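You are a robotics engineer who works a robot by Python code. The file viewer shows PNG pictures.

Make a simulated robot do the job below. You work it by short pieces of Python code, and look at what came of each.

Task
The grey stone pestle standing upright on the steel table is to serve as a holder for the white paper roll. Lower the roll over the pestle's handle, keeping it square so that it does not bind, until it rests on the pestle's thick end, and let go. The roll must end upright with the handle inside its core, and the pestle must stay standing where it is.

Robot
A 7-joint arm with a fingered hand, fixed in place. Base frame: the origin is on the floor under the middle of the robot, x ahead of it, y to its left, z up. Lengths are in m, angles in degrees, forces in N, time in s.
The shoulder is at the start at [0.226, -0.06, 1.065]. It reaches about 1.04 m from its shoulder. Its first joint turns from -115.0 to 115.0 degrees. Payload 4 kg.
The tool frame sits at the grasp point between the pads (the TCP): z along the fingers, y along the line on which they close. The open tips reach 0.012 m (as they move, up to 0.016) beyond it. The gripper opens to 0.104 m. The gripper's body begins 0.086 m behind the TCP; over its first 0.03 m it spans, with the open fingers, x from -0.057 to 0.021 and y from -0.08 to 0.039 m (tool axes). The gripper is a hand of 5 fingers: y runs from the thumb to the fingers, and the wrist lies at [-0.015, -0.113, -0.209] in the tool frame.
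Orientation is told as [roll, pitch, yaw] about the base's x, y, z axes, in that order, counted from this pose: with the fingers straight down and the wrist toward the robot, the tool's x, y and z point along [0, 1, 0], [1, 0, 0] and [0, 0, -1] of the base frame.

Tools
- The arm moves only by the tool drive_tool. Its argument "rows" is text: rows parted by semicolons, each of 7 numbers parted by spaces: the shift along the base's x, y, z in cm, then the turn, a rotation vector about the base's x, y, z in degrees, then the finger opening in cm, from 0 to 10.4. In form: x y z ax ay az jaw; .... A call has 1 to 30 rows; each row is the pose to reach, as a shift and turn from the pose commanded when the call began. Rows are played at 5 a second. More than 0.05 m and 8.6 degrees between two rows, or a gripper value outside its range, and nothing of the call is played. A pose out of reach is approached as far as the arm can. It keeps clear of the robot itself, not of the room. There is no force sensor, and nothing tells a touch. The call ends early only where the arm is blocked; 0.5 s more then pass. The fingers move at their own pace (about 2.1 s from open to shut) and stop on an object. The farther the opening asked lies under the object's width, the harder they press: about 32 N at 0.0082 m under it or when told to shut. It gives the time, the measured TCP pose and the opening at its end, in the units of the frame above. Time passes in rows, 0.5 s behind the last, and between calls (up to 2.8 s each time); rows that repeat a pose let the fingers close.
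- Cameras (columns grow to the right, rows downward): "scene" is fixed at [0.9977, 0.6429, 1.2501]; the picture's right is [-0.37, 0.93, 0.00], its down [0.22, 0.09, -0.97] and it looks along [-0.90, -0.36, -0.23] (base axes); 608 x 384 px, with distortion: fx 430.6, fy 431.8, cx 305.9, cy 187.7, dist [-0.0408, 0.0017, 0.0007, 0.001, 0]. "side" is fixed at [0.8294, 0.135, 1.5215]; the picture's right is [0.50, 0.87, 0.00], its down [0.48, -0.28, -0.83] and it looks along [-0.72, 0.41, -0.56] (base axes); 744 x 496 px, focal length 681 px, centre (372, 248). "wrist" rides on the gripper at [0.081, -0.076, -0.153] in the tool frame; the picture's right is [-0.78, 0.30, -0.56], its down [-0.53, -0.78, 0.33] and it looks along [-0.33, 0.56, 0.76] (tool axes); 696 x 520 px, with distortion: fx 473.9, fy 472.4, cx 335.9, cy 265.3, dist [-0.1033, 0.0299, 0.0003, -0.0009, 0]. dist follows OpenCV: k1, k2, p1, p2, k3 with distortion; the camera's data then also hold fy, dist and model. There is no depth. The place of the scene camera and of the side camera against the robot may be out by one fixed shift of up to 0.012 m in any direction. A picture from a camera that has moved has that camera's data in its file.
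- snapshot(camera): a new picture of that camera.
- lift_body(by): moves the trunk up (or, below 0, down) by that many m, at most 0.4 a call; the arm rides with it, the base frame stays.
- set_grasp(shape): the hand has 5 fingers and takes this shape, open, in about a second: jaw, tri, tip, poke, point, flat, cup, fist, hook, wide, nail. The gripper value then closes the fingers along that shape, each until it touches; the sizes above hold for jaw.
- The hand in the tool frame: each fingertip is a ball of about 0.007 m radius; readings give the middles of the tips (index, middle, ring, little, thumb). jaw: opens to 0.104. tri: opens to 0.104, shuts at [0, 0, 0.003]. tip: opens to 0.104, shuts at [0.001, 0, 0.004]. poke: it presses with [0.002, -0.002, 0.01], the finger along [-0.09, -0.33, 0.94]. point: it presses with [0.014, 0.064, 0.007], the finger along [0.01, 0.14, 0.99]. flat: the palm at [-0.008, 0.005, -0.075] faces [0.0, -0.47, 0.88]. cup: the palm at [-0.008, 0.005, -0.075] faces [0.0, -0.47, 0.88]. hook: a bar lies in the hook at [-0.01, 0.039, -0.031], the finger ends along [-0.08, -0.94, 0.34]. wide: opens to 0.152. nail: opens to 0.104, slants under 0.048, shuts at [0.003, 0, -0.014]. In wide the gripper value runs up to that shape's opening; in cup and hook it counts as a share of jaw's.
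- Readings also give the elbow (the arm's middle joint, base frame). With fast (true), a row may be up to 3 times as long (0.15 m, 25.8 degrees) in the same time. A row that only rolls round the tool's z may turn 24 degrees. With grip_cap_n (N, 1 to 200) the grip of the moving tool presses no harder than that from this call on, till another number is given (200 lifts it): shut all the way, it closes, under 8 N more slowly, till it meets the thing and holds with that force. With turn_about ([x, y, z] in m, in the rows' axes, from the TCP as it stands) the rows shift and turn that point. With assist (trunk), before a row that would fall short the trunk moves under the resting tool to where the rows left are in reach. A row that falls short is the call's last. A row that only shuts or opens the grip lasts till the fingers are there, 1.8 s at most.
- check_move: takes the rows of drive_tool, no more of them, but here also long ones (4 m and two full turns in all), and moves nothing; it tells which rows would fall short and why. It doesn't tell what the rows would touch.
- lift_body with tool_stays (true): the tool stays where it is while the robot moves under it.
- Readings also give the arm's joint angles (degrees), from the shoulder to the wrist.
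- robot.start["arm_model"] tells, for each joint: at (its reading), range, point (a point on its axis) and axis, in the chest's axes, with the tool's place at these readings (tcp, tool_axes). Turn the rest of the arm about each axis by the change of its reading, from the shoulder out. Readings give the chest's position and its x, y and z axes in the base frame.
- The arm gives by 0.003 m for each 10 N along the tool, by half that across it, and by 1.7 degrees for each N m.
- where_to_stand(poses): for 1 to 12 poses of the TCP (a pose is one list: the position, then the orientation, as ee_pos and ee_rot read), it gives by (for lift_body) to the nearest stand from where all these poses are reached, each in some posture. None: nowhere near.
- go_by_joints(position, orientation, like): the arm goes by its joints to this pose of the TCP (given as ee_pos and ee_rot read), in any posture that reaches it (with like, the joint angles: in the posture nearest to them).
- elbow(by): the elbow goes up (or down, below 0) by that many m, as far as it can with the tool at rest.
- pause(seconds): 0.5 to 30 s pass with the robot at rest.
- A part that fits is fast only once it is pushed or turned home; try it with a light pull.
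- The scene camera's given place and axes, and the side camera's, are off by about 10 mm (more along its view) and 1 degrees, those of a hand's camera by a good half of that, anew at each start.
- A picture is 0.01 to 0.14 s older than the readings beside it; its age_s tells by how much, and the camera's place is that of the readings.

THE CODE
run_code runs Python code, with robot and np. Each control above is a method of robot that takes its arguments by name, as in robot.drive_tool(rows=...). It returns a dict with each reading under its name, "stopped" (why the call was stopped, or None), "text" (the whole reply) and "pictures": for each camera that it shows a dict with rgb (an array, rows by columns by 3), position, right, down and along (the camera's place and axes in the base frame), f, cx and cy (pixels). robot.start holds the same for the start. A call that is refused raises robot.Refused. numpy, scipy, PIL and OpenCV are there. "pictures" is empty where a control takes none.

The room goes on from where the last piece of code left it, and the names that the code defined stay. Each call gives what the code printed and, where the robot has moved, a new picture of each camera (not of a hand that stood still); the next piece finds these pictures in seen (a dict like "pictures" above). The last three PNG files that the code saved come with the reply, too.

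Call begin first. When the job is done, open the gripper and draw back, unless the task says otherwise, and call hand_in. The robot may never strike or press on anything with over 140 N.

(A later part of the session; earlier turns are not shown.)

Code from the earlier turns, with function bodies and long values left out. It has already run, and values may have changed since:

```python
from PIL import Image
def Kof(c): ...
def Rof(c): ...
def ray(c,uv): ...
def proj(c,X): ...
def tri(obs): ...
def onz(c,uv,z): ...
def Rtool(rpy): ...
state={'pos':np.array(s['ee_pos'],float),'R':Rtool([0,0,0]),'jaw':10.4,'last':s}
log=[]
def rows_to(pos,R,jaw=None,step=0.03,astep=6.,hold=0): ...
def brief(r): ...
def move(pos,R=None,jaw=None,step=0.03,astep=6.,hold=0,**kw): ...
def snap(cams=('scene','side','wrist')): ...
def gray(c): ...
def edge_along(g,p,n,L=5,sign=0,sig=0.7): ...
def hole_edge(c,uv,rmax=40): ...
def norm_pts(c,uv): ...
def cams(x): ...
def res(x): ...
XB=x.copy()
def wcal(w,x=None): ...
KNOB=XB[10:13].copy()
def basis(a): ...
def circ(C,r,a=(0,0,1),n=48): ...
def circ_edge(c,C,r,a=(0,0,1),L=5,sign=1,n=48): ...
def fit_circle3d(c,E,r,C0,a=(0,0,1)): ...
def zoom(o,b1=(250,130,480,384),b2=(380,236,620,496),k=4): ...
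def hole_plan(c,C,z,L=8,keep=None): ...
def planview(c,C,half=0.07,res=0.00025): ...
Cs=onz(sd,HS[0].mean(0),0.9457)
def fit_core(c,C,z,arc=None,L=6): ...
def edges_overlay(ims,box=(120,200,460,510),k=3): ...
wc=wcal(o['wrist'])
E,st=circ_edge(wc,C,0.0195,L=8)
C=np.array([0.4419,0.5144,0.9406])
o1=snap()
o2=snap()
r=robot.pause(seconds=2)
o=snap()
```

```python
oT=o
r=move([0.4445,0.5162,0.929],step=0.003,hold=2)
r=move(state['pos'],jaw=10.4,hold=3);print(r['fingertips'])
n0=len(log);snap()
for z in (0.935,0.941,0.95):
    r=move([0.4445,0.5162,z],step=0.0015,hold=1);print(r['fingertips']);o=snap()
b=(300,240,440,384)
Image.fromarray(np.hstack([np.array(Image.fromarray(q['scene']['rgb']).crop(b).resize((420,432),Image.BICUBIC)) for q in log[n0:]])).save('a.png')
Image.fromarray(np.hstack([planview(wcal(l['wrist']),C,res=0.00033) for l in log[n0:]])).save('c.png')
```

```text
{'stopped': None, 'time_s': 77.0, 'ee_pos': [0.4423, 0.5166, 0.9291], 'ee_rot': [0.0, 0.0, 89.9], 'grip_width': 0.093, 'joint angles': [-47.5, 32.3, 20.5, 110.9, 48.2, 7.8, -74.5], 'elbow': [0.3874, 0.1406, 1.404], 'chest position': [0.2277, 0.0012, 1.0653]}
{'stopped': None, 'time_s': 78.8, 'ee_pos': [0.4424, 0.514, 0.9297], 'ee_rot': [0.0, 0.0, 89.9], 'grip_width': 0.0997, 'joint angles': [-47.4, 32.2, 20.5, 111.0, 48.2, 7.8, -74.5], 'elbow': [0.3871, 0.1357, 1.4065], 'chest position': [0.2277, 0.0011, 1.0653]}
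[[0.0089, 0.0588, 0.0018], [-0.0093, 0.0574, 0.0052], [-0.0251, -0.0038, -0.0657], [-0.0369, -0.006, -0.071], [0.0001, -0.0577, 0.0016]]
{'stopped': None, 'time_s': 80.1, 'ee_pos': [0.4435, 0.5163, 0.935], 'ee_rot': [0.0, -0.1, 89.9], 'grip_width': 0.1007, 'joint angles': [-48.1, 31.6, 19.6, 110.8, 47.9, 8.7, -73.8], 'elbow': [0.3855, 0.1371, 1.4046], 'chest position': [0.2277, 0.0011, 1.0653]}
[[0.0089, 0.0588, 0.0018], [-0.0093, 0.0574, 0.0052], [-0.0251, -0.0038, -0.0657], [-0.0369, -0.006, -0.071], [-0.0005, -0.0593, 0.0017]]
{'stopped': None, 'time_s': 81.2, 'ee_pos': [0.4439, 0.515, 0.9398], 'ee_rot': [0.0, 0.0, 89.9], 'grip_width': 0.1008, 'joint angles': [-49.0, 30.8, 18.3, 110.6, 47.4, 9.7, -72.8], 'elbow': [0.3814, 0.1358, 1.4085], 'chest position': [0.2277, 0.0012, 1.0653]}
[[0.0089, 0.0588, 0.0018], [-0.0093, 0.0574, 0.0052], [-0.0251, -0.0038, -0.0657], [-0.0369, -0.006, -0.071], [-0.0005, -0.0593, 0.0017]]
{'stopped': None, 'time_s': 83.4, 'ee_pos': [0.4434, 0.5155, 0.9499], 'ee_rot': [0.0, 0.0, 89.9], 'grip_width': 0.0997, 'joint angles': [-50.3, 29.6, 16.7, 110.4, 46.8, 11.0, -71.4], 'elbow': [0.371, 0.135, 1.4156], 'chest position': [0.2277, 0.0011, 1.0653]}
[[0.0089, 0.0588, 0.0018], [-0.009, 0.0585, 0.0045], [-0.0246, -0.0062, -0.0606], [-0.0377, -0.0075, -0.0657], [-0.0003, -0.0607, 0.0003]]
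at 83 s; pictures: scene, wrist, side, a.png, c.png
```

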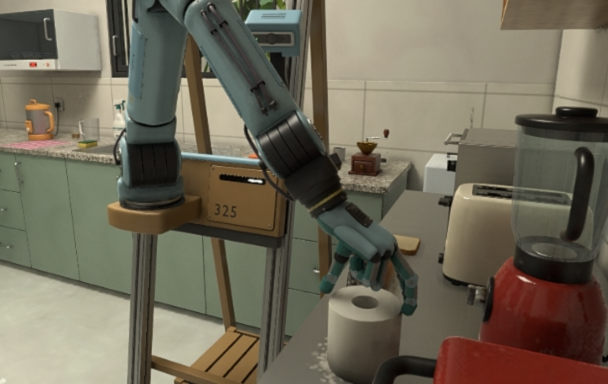

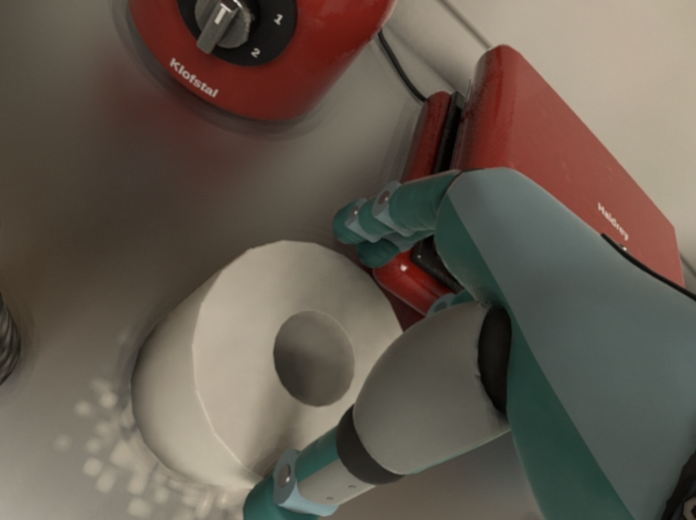

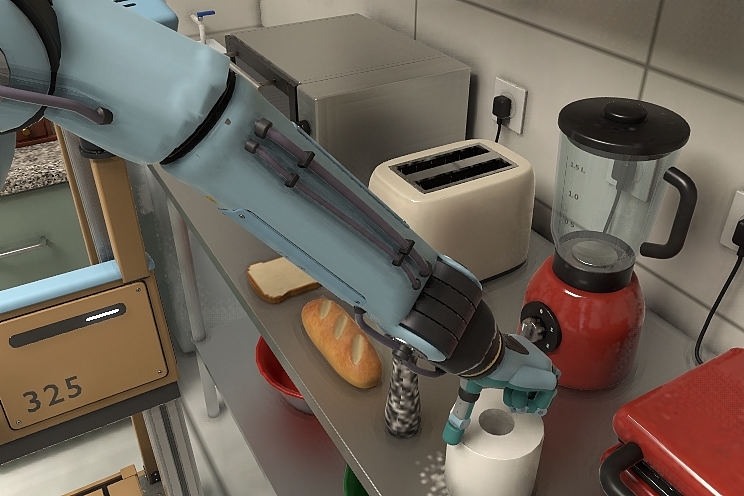

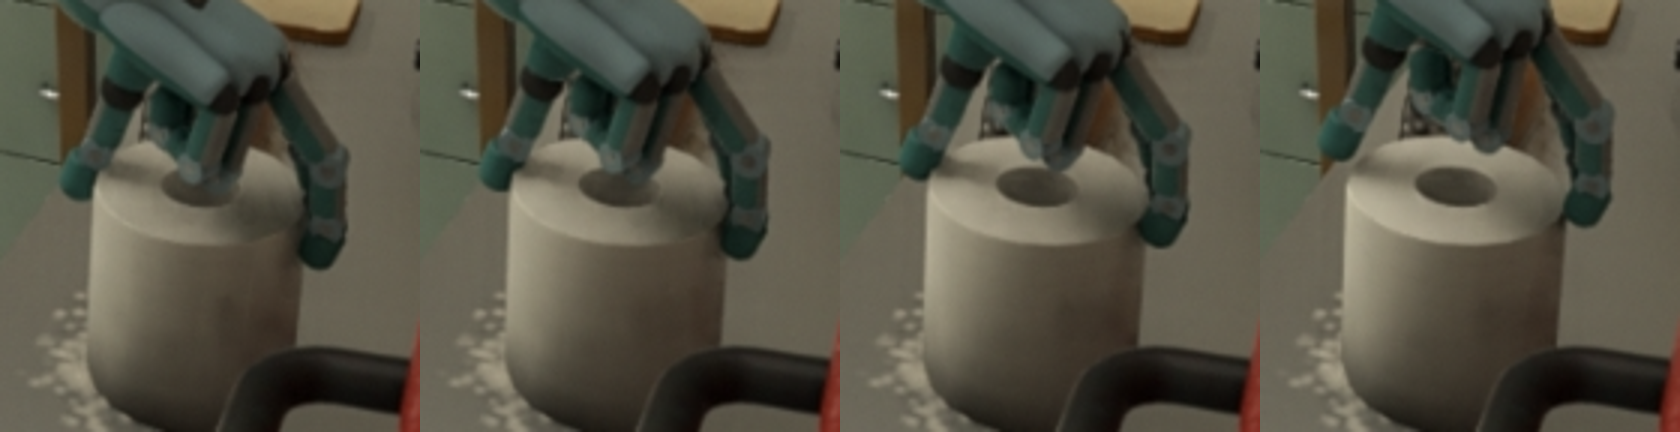

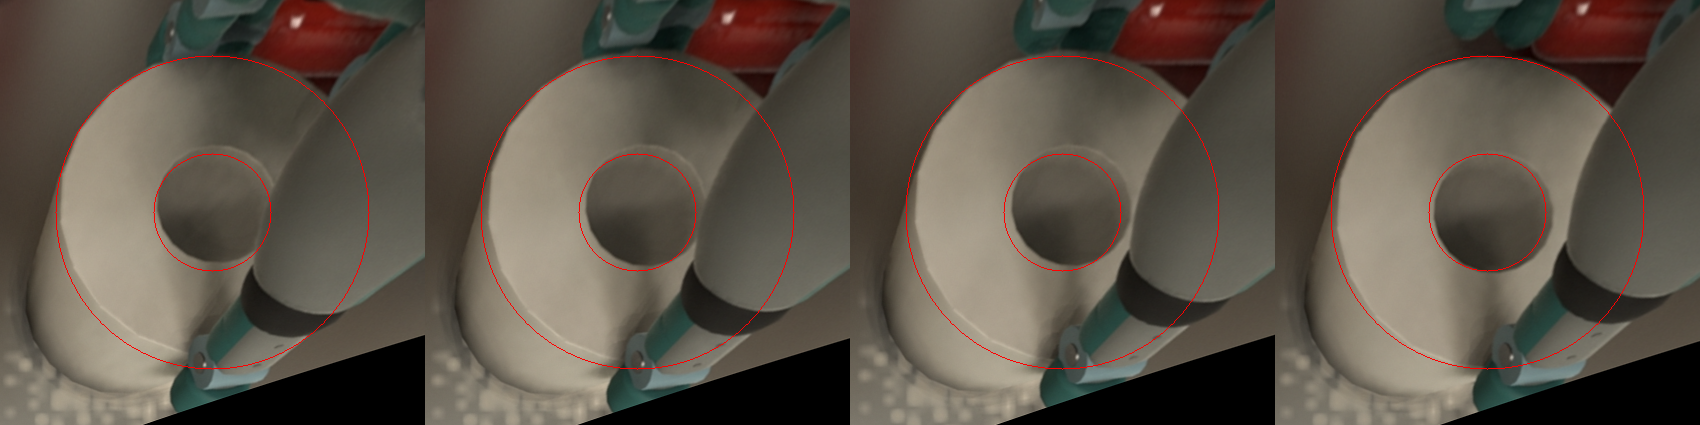

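```python
r=move([0.440,0.5162,1.00],step=0.02)
r=robot.set_grasp(shape='wide');state['jaw']=15.2
r=move([0.4415,0.5162,0.96],jaw=13,step=0.01,hold=3)
o=snap();wc=wcal(o['wrist']);E,st=circ_edge(wc,C+[.0015,0,0],0.0195,L=8);C,e=fit_circle3d(wc,E,XB[9],C);print(C,e)
```

```text
{'stopped': None, 'time_s': 84.6, 'ee_pos': [0.439, 0.5169, 1.0004], 'ee_rot': [0.0, -0.1, 89.9], 'grip_width': 0.1009, 'joint angles': [-56.7, 24.5, 9.1, 108.4, 41.6, 17.7, -62.9], 'elbow': [0.3367, 0.1192, 1.4326], 'chest position': [0.2277, 0.0011, 1.0653]}
{'stopped': None, 'time_s': 87.3, 'ee_pos': [0.4404, 0.5162, 0.9602], 'ee_rot': [0.0, 0.0, 89.9], 'grip_width': 0.1301, 'joint angles': [-51.6, 28.5, 15.3, 109.9, 44.7, 12.3, -68.5], 'elbow': [0.365, 0.1348, 1.4196], 'chest position': [0.2277, 0.0011, 1.0653]}
[0.4445 0.515  0.9422] 0.11179937333546217
at 87 s; pictures: scene, wrist, side
```

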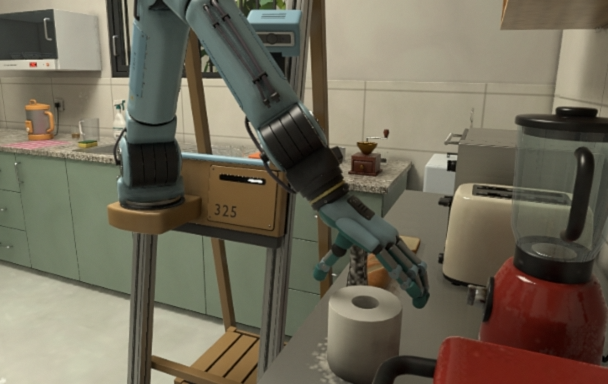

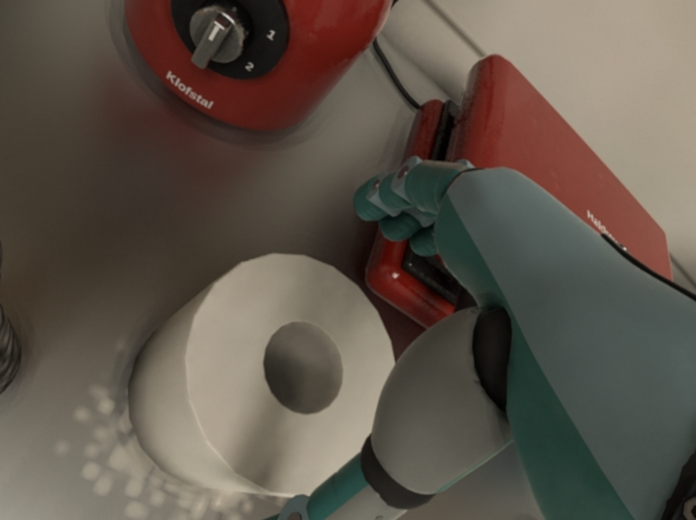

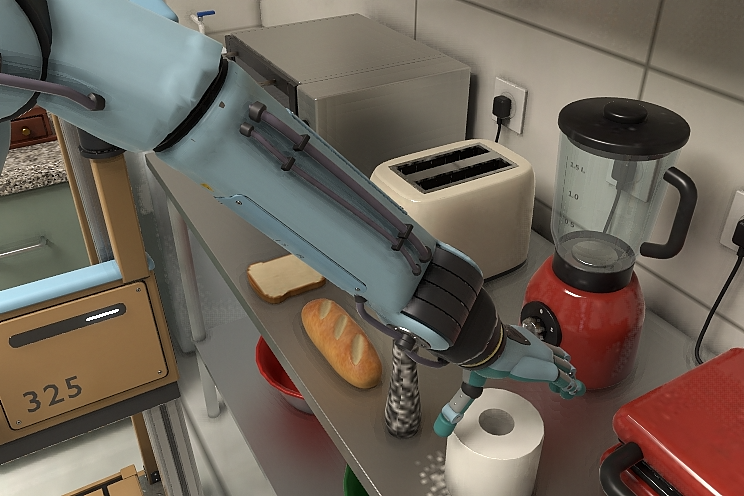

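```python
r=move([0.4405,0.5160,0.922],step=0.008,hold=2)
o0=snap()
r=robot.drive_tool(rows='; '.join('0 0 0 0 0 0 %.2f'%j for j in [12.6,12.2,11.8,11.4,11,10.5,10,9,8,8,8]),grip_cap_n=12)
state['jaw']=8;state['last']=r;brief(r);print(r['fingertips'])
o1=snap()
r=move([0.4405,0.5160,0.938],step=0.003,hold=3);print(r['fingertips'])
o2=snap()
r=robot.pause(seconds=2);state['last']=r;brief(r);print(r['fingertips'])
o=snap();zoom(o)
Image.fromarray(edges_overlay([o1['wrist']['rgb'],o2['wrist']['rgb'],o['wrist']['rgb']])).save('c.png')
```

```text
{'stopped': None, 'time_s': 88.8, 'ee_pos': [0.4387, 0.5146, 0.9224], 'ee_rot': [0.0, 0.0, 89.9], 'grip_width': 0.13, 'joint angles': [-47.1, 32.9, 21.6, 111.4, 49.8, 6.5, -76.2], 'elbow': [0.3912, 0.1414, 1.3989], 'chest position': [0.2278, 0.0012, 1.065]}
{'stopped': None, 'time_s': 92.8, 'ee_pos': [0.4385, 0.516, 0.9233], 'ee_rot': [0.0, -0.1, 89.9], 'grip_width': 0.1064, 'joint angles': [-47.1, 32.8, 21.4, 111.4, 49.7, 6.6, -76.1], 'elbow': [0.3932, 0.14, 1.4028], 'chest position': [0.2277, 0.001, 1.0651]}
[[0.0056, 0.0588, 0.0019], [-0.0118, 0.0575, 0.0031], [-0.0281, 0.0547, -0.0001], [-0.0426, 0.0544, -0.0183], [-0.0005, -0.0548, 0.0025]]
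{'stopped': None, 'time_s': 94.7, 'ee_pos': [0.4395, 0.5154, 0.9387], 'ee_rot': [0.1, 0.0, 89.9], 'grip_width': 0.094, 'joint angles': [-49.4, 30.7, 18.3, 111.0, 48.8, 9.2, -73.8], 'elbow': [0.3799, 0.1391, 1.4089], 'chest position': [0.2278, 0.0012, 1.065]}
[[0.0063, 0.0553, 0.0036], [-0.0109, 0.0536, 0.0031], [-0.0288, 0.0504, 0.0006], [-0.0413, 0.0496, -0.0152], [-0.0002, -0.0532, 0.0036]]
{'stopped': None, 'time_s': 96.7, 'ee_pos': [0.4395, 0.5154, 0.9388], 'ee_rot': [0.0, 0.0, 89.9], 'grip_width': 0.0958, 'joint angles': [-49.4, 30.7, 18.3, 111.0, 48.8, 9.2, -73.8], 'elbow': [0.3799, 0.1391, 1.4089], 'chest position': [0.2278, 0.0012, 1.065]}
[[0.0062, 0.0572, 0.0031], [-0.0109, 0.0536, 0.0031], [-0.0288, 0.0504, 0.0006], [-0.0413, 0.0496, -0.0152], [-0.0009, -0.0553, 0.0038]]
at 97 s; pictures: scene, wrist, side, a.png, b.png, c.png
```

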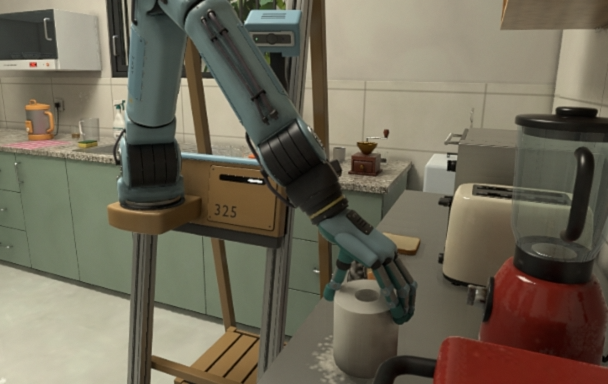

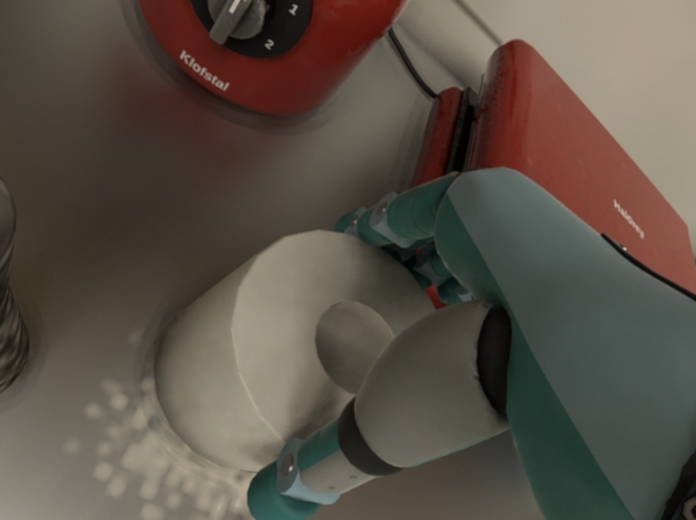

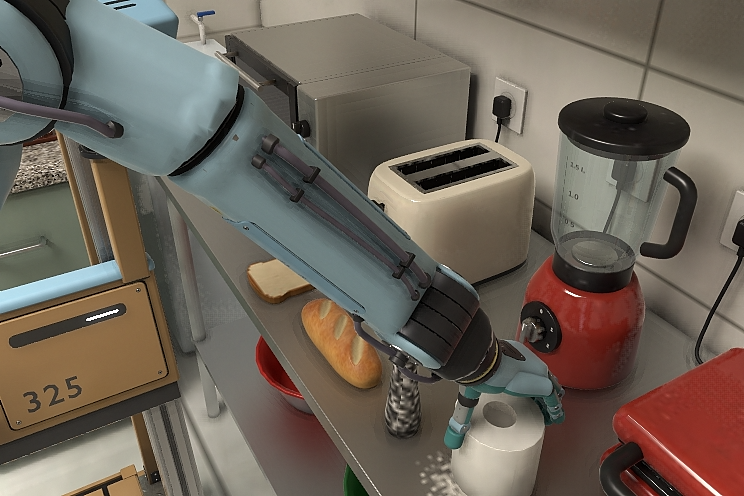

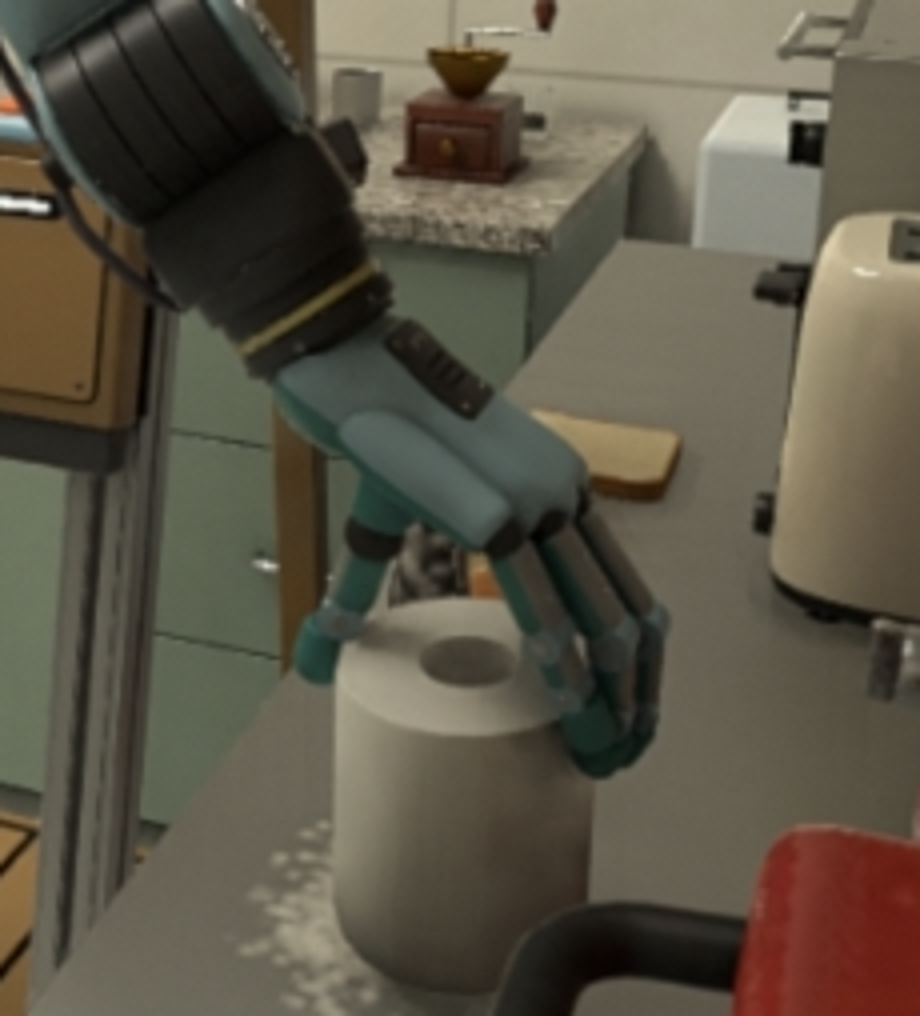

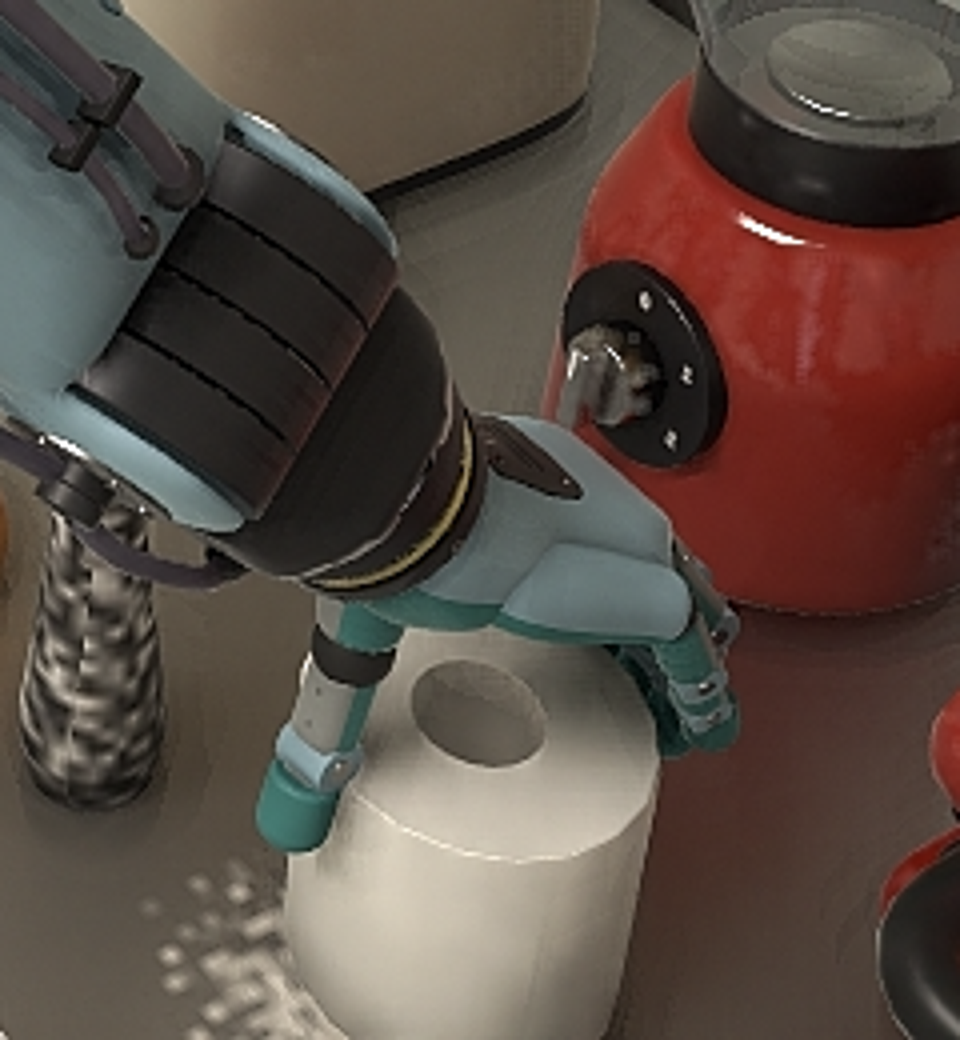

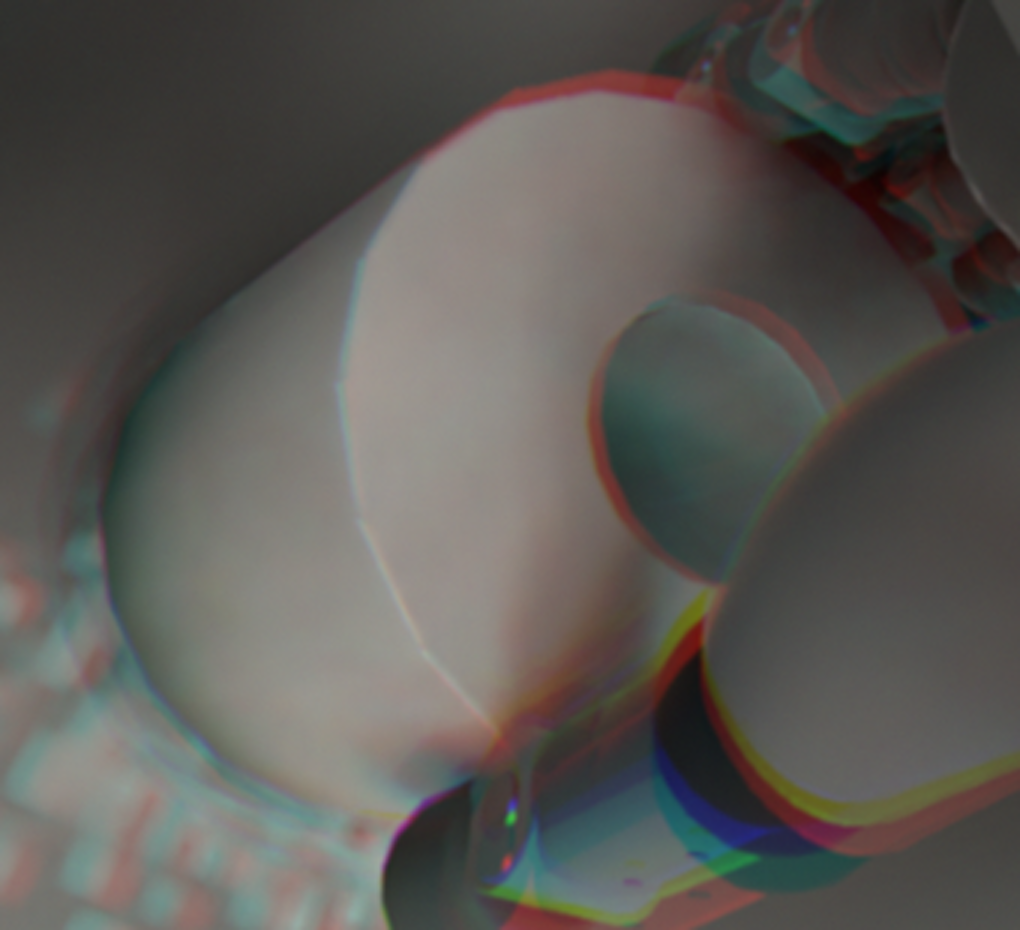

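```python
o1=o
r=move([0.4405,0.5160,0.952],step=0.004,hold=2);print(r['fingertips'])
o2=snap()
r=move([0.445,0.512,0.952],step=0.003);r=move([0.4405,0.516,0.952],step=0.003)
r=robot.pause(seconds=8);state['last']=r;brief(r);print(r['fingertips'])
o=snap();zoom(o)
Image.fromarray(edges_overlay([o1['wrist']['rgb'],o2['wrist']['rgb'],o['wrist']['rgb']])).save('c.png')
```

```text
{'stopped': None, 'time_s': 98.0, 'ee_pos': [0.4381, 0.5151, 0.9531], 'ee_rot': [0.1, 0.0, 89.9], 'grip_width': 0.0973, 'joint angles': [-51.3, 29.1, 15.8, 110.6, 47.6, 11.4, -71.6], 'elbow': [0.364, 0.133, 1.4164], 'chest position': [0.2278, 0.0012, 1.065]}
[[0.0062, 0.0572, 0.0031], [-0.0109, 0.0528, 0.005], [-0.0283, 0.0491, 0.0012], [-0.0413, 0.0496, -0.0152], [-0.0009, -0.0553, 0.0038]]
{'stopped': None, 'time_s': 99.1, 'ee_pos': [0.4443, 0.511, 0.9534], 'ee_rot': [0.0, 0.0, 89.9], 'grip_width': 0.0969, 'joint angles': [-50.2, 29.0, 16.4, 110.9, 47.7, 11.5, -72.3], 'elbow': [0.3724, 0.1303, 1.4189], 'chest position': [0.2278, 0.0012, 1.065]}
{'stopped': None, 'time_s': 100.3, 'ee_pos': [0.4391, 0.5147, 0.9526], 'ee_rot': [0.0, 0.0, 89.9], 'grip_width': 0.0959, 'joint angles': [-51.3, 29.2, 15.9, 110.5, 47.4, 11.2, -71.5], 'elbow': [0.3686, 0.1348, 1.4152], 'chest position': [0.2278, 0.0012, 1.065]}
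{'stopped': None, 'time_s': 108.3, 'ee_pos': [0.4391, 0.5146, 0.9525], 'ee_rot': [0.0, 0.0, 89.9], 'grip_width': 0.0952, 'joint angles': [-51.3, 29.2, 15.9, 110.5, 47.4, 11.2, -71.5], 'elbow': [0.3686, 0.1348, 1.4152], 'chest position': [0.2278, 0.0012, 1.065]}
[[0.0064, 0.0552, 0.0039], [-0.0107, 0.0509, 0.005], [-0.0289, 0.0495, -0.0002], [-0.0413, 0.0496, -0.0152], [-0.0005, -0.0551, 0.0031]]
at 108 s; pictures: scene, wrist, side, a.png, b.png, c.png
```

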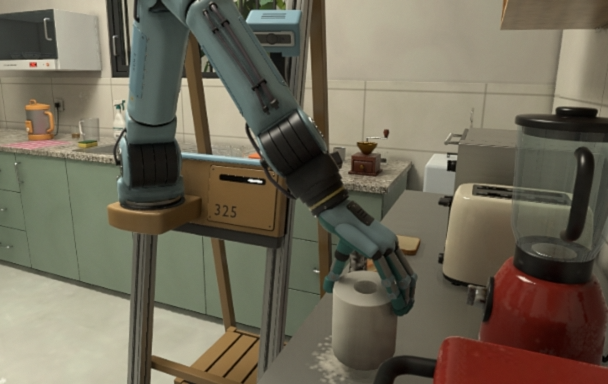

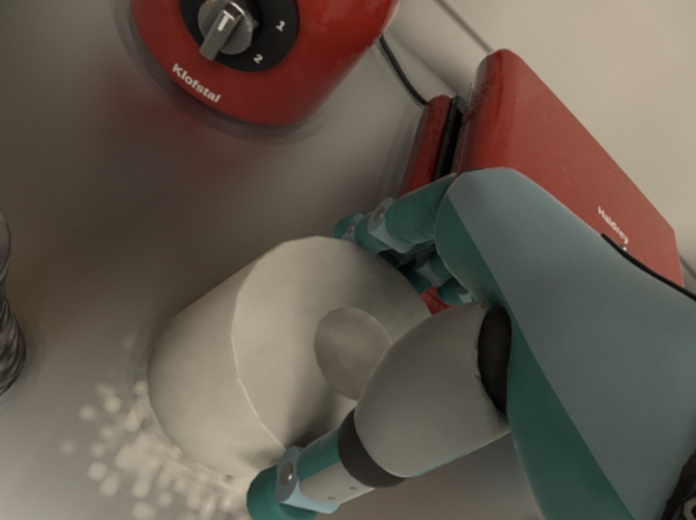

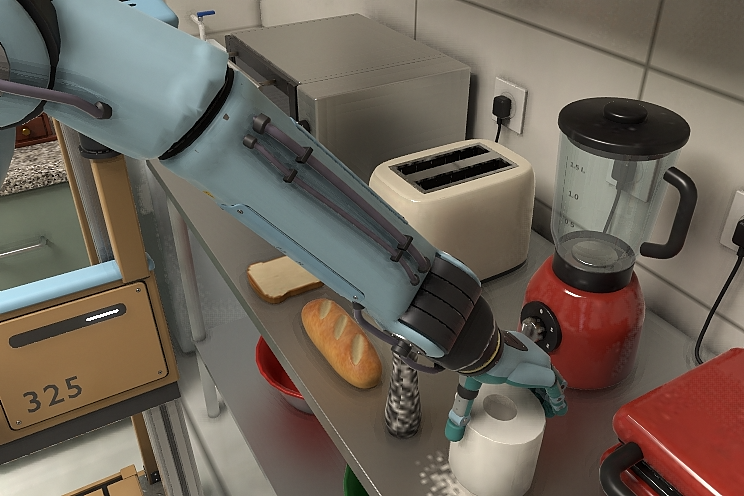

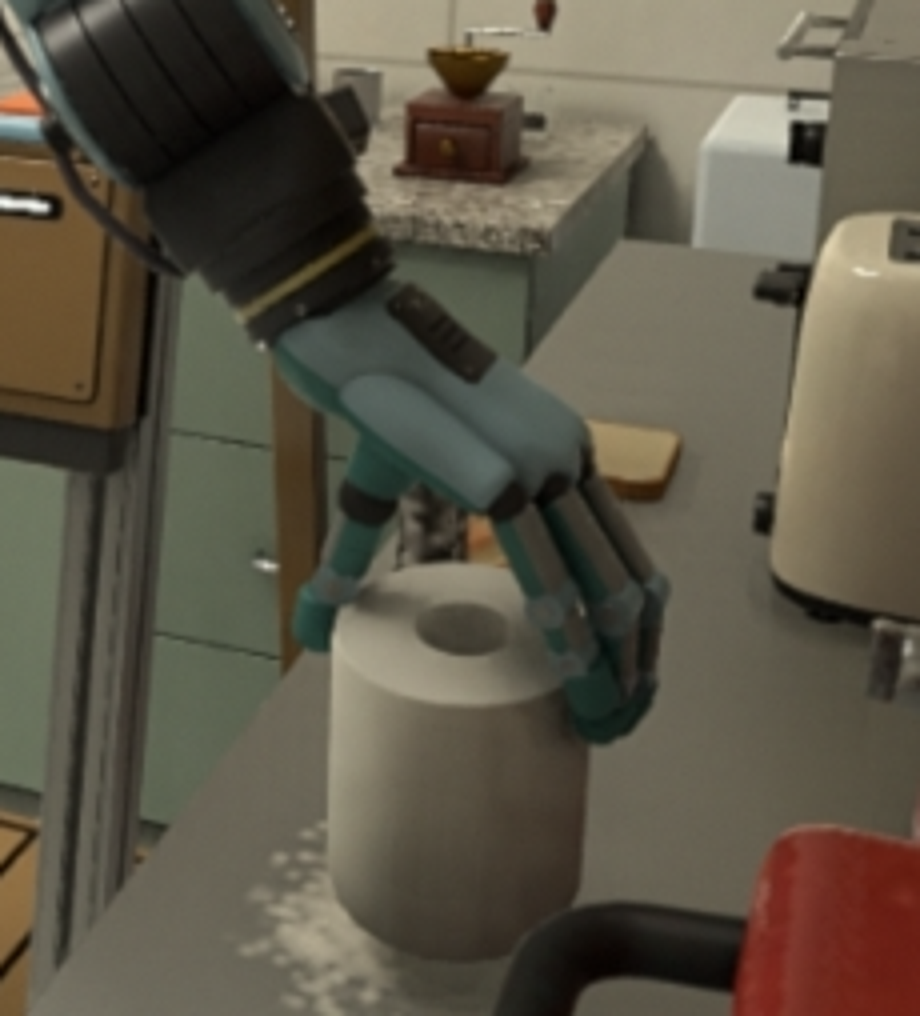

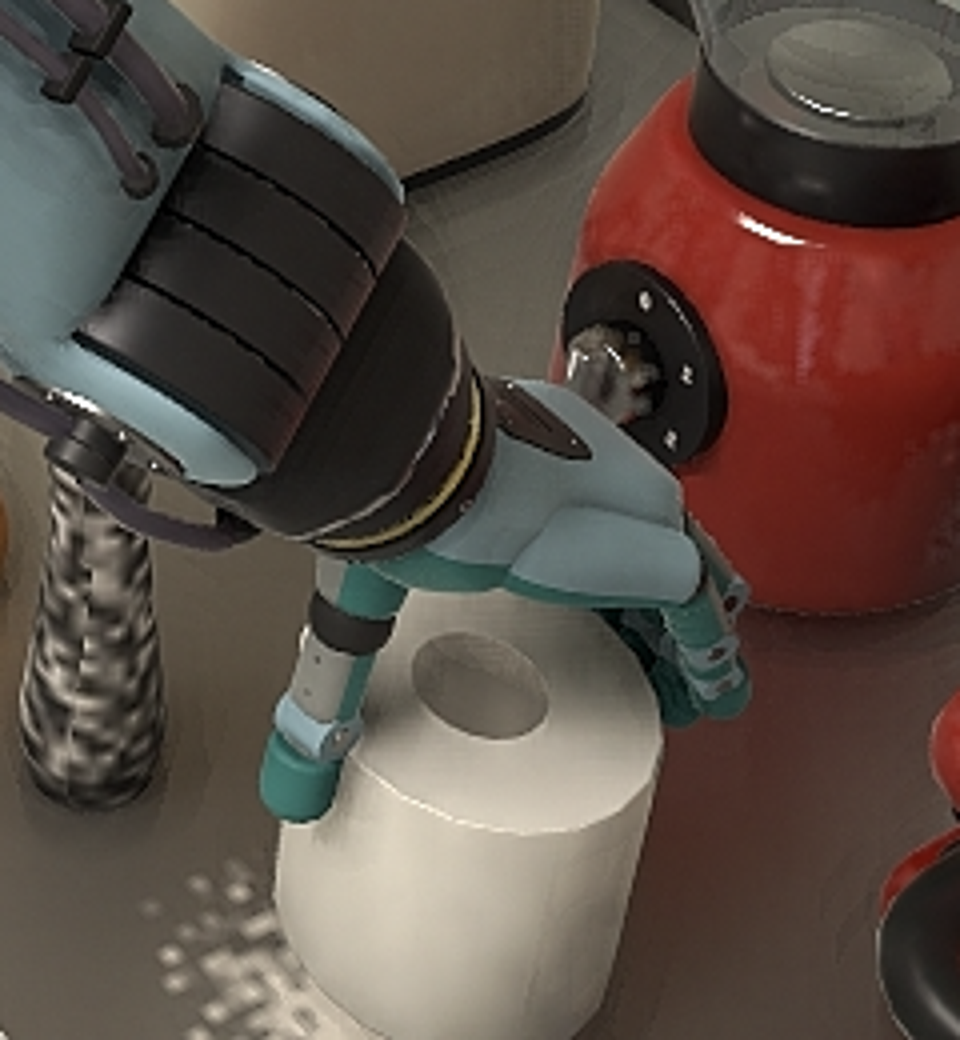

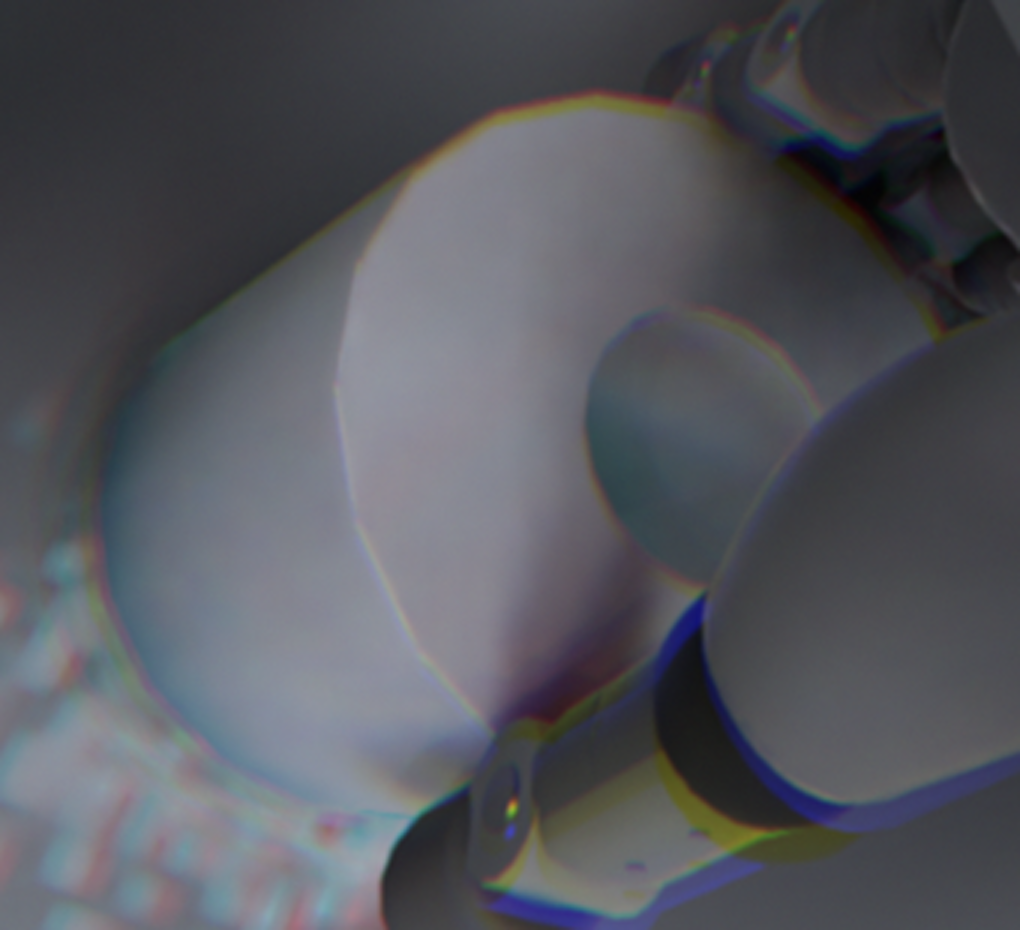

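```python
r=move([0.4425,0.5165,0.9285],step=0.004,hold=1)
r=robot.drive_tool(rows='; '.join('0 0 0 0 0 0 %.2f'%j for j in [10.4,11,11.6,12.2,13,13]))
state['jaw']=13;state['last']=r;brief(r)
r=move([0.4425,0.5165,1.01],step=0.015)
r=robot.set_grasp(shape='tri');state['jaw']=10.4
r=move([0.4425,0.5165,0.965],step=0.015,hold=2)
o=snap();wc=wcal(o['wrist']);C=np.array([0.443,0.514,0.941])
for L in (14,5):
    E,st=circ_edge(wc,C,0.0195,L=L);C,e=fit_circle3d(wc,E,XB[9],C);print(C,e)
Image.fromarray(planview(wc,C)).save('c.png')
```

```text
{'stopped': None, 'time_s': 109.9, 'ee_pos': [0.4408, 0.5169, 0.9279], 'ee_rot': [0.0, 0.0, 89.9], 'grip_width': 0.0952, 'joint angles': [-47.6, 32.4, 20.5, 110.9, 48.3, 7.6, -74.5], 'elbow': [0.3927, 0.14, 1.4038], 'chest position': [0.2278, 0.0012, 1.065]}
{'stopped': None, 'time_s': 112.9, 'ee_pos': [0.4409, 0.5169, 0.9281], 'ee_rot': [0.0, 0.0, 89.9], 'grip_width': 0.1297, 'joint angles': [-47.6, 32.3, 20.5, 110.9, 48.3, 7.6, -74.4], 'elbow': [0.3927, 0.14, 1.4038], 'chest position': [0.2278, 0.0011, 1.065]}
{'stopped': None, 'time_s': 114.6, 'ee_pos': [0.4426, 0.5162, 1.012], 'ee_rot': [0.1, 0.0, 89.9], 'grip_width': 0.1297, 'joint angles': [-58.8, 23.7, 5.8, 107.5, 42.3, 19.9, -62.9], 'elbow': [0.3283, 0.1176, 1.4414], 'chest position': [0.2269, 0.001, 1.065]}
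{'stopped': None, 'time_s': 117.1, 'ee_pos': [0.4422, 0.5158, 0.9674], 'ee_rot': [0.0, 0.0, 89.9], 'grip_width': 0.1013, 'joint angles': [-53.3, 27.9, 13.1, 109.7, 46.7, 13.5, -69.9], 'elbow': [0.3575, 0.1344, 1.4218], 'chest position': [0.2269, 0.001, 1.065]}
[0.4487 0.5134 0.9412] 0.11328647065155582
[0.4488 0.5134 0.9412] 0.1056611519537572
at 117 s; pictures: scene, wrist, side, c.png
```

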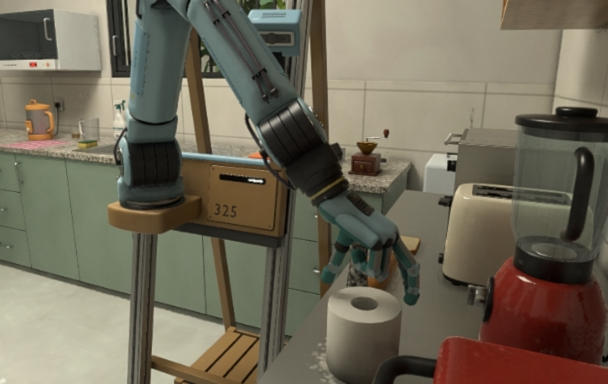

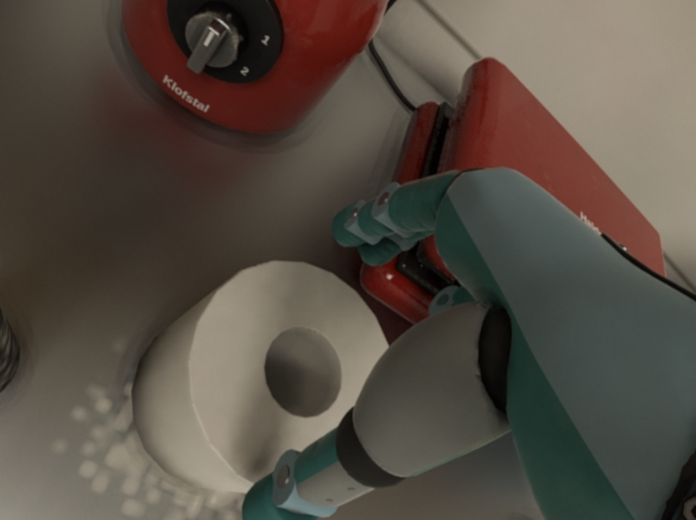

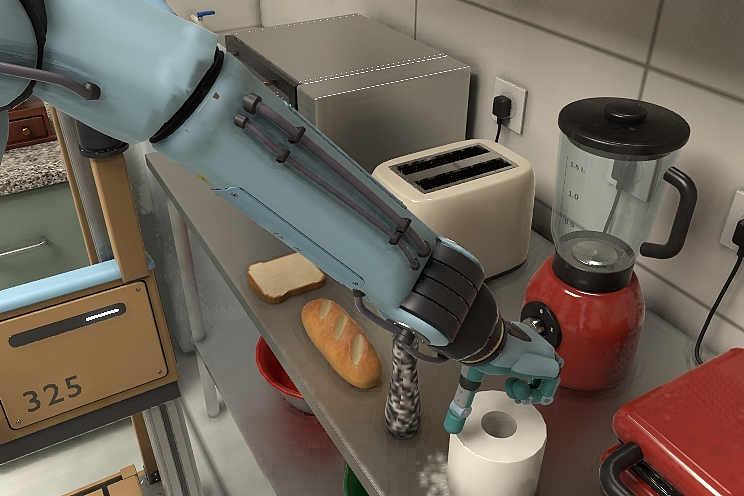

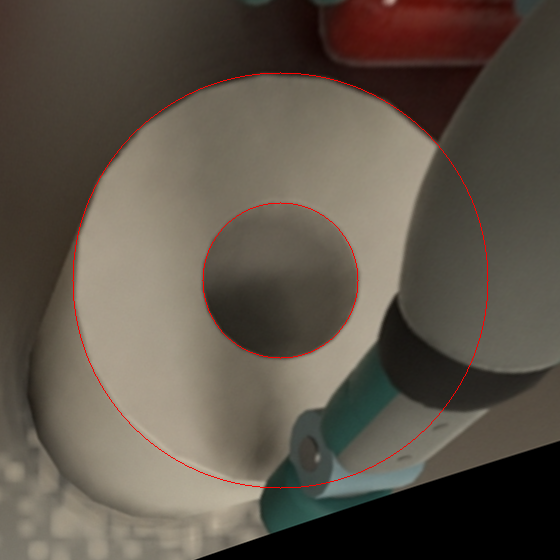

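```python
oFree=o;Cfree=C.copy()
r=move([0.4425,0.5165,1.10],step=0.02)
n0=len(log)
for p in ([0.325,0.472,1.10],[0.325,0.472,1.04],[0.36,0.51,1.04]):
    r=move(p,step=0.015,hold=3);o=snap()
PV=log[n0:]
tiles=[]
for l in PV:
    wc=wcal(l['wrist']);u=proj(wc,KNOB)[0];print(u)
    im=l['wrist']['rgb'].copy()
    tiles.append(im)
Image.fromarray(np.hstack(tiles)).save('a.png')
Image.fromarray(np.hstack([planview(wcal(l['wrist']),KNOB,half=0.04,res=0.00015) for l in PV])).save('b.png')
```

```text
{'stopped': None, 'time_s': 119.1, 'ee_pos': [0.4417, 0.5161, 1.0998], 'ee_rot': [0.0, 0.0, 89.9], 'grip_width': 0.1013, 'joint angles': [-65.3, 17.7, -2.2, 101.2, 32.8, 31.2, -50.4], 'elbow': [0.296, 0.0948, 1.4578], 'chest position': [0.2269, 0.001, 1.0646]}
{'stopped': None, 'time_s': 121.5, 'ee_pos': [0.3239, 0.4709, 1.1018], 'ee_rot': [0.0, -0.1, 89.9], 'grip_width': 0.1013, 'joint angles': [-75.7, 7.3, -0.8, 115.5, 23.9, 22.9, -34.2], 'elbow': [0.2507, 0.0314, 1.481], 'chest position': [0.2268, 0.0008, 1.0646]}
{'stopped': None, 'time_s': 123.2, 'ee_pos': [0.3234, 0.4709, 1.0401], 'ee_rot': [0.0, -0.1, 89.9], 'grip_width': 0.1013, 'joint angles': [-70.2, 11.8, 5.5, 120.4, 33.6, 14.0, -45.1], 'elbow': [0.2671, 0.0579, 1.4713], 'chest position': [0.2268, 0.0009, 1.0647]}
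{'stopped': None, 'time_s': 124.9, 'ee_pos': [0.3603, 0.5095, 1.0389], 'ee_rot': [0.0, 0.0, 89.9], 'grip_width': 0.1013, 'joint angles': [-69.8, 17.2, 2.5, 112.6, 34.9, 17.7, -48.4], 'elbow': [0.2791, 0.0911, 1.4569], 'chest position': [0.2268, 0.001, 1.0651]}
[219.5033 386.7162]
[270.6284 370.5114]
[158.1996 409.8573]
at 125 s; pictures: scene, wrist, side, b.png
```

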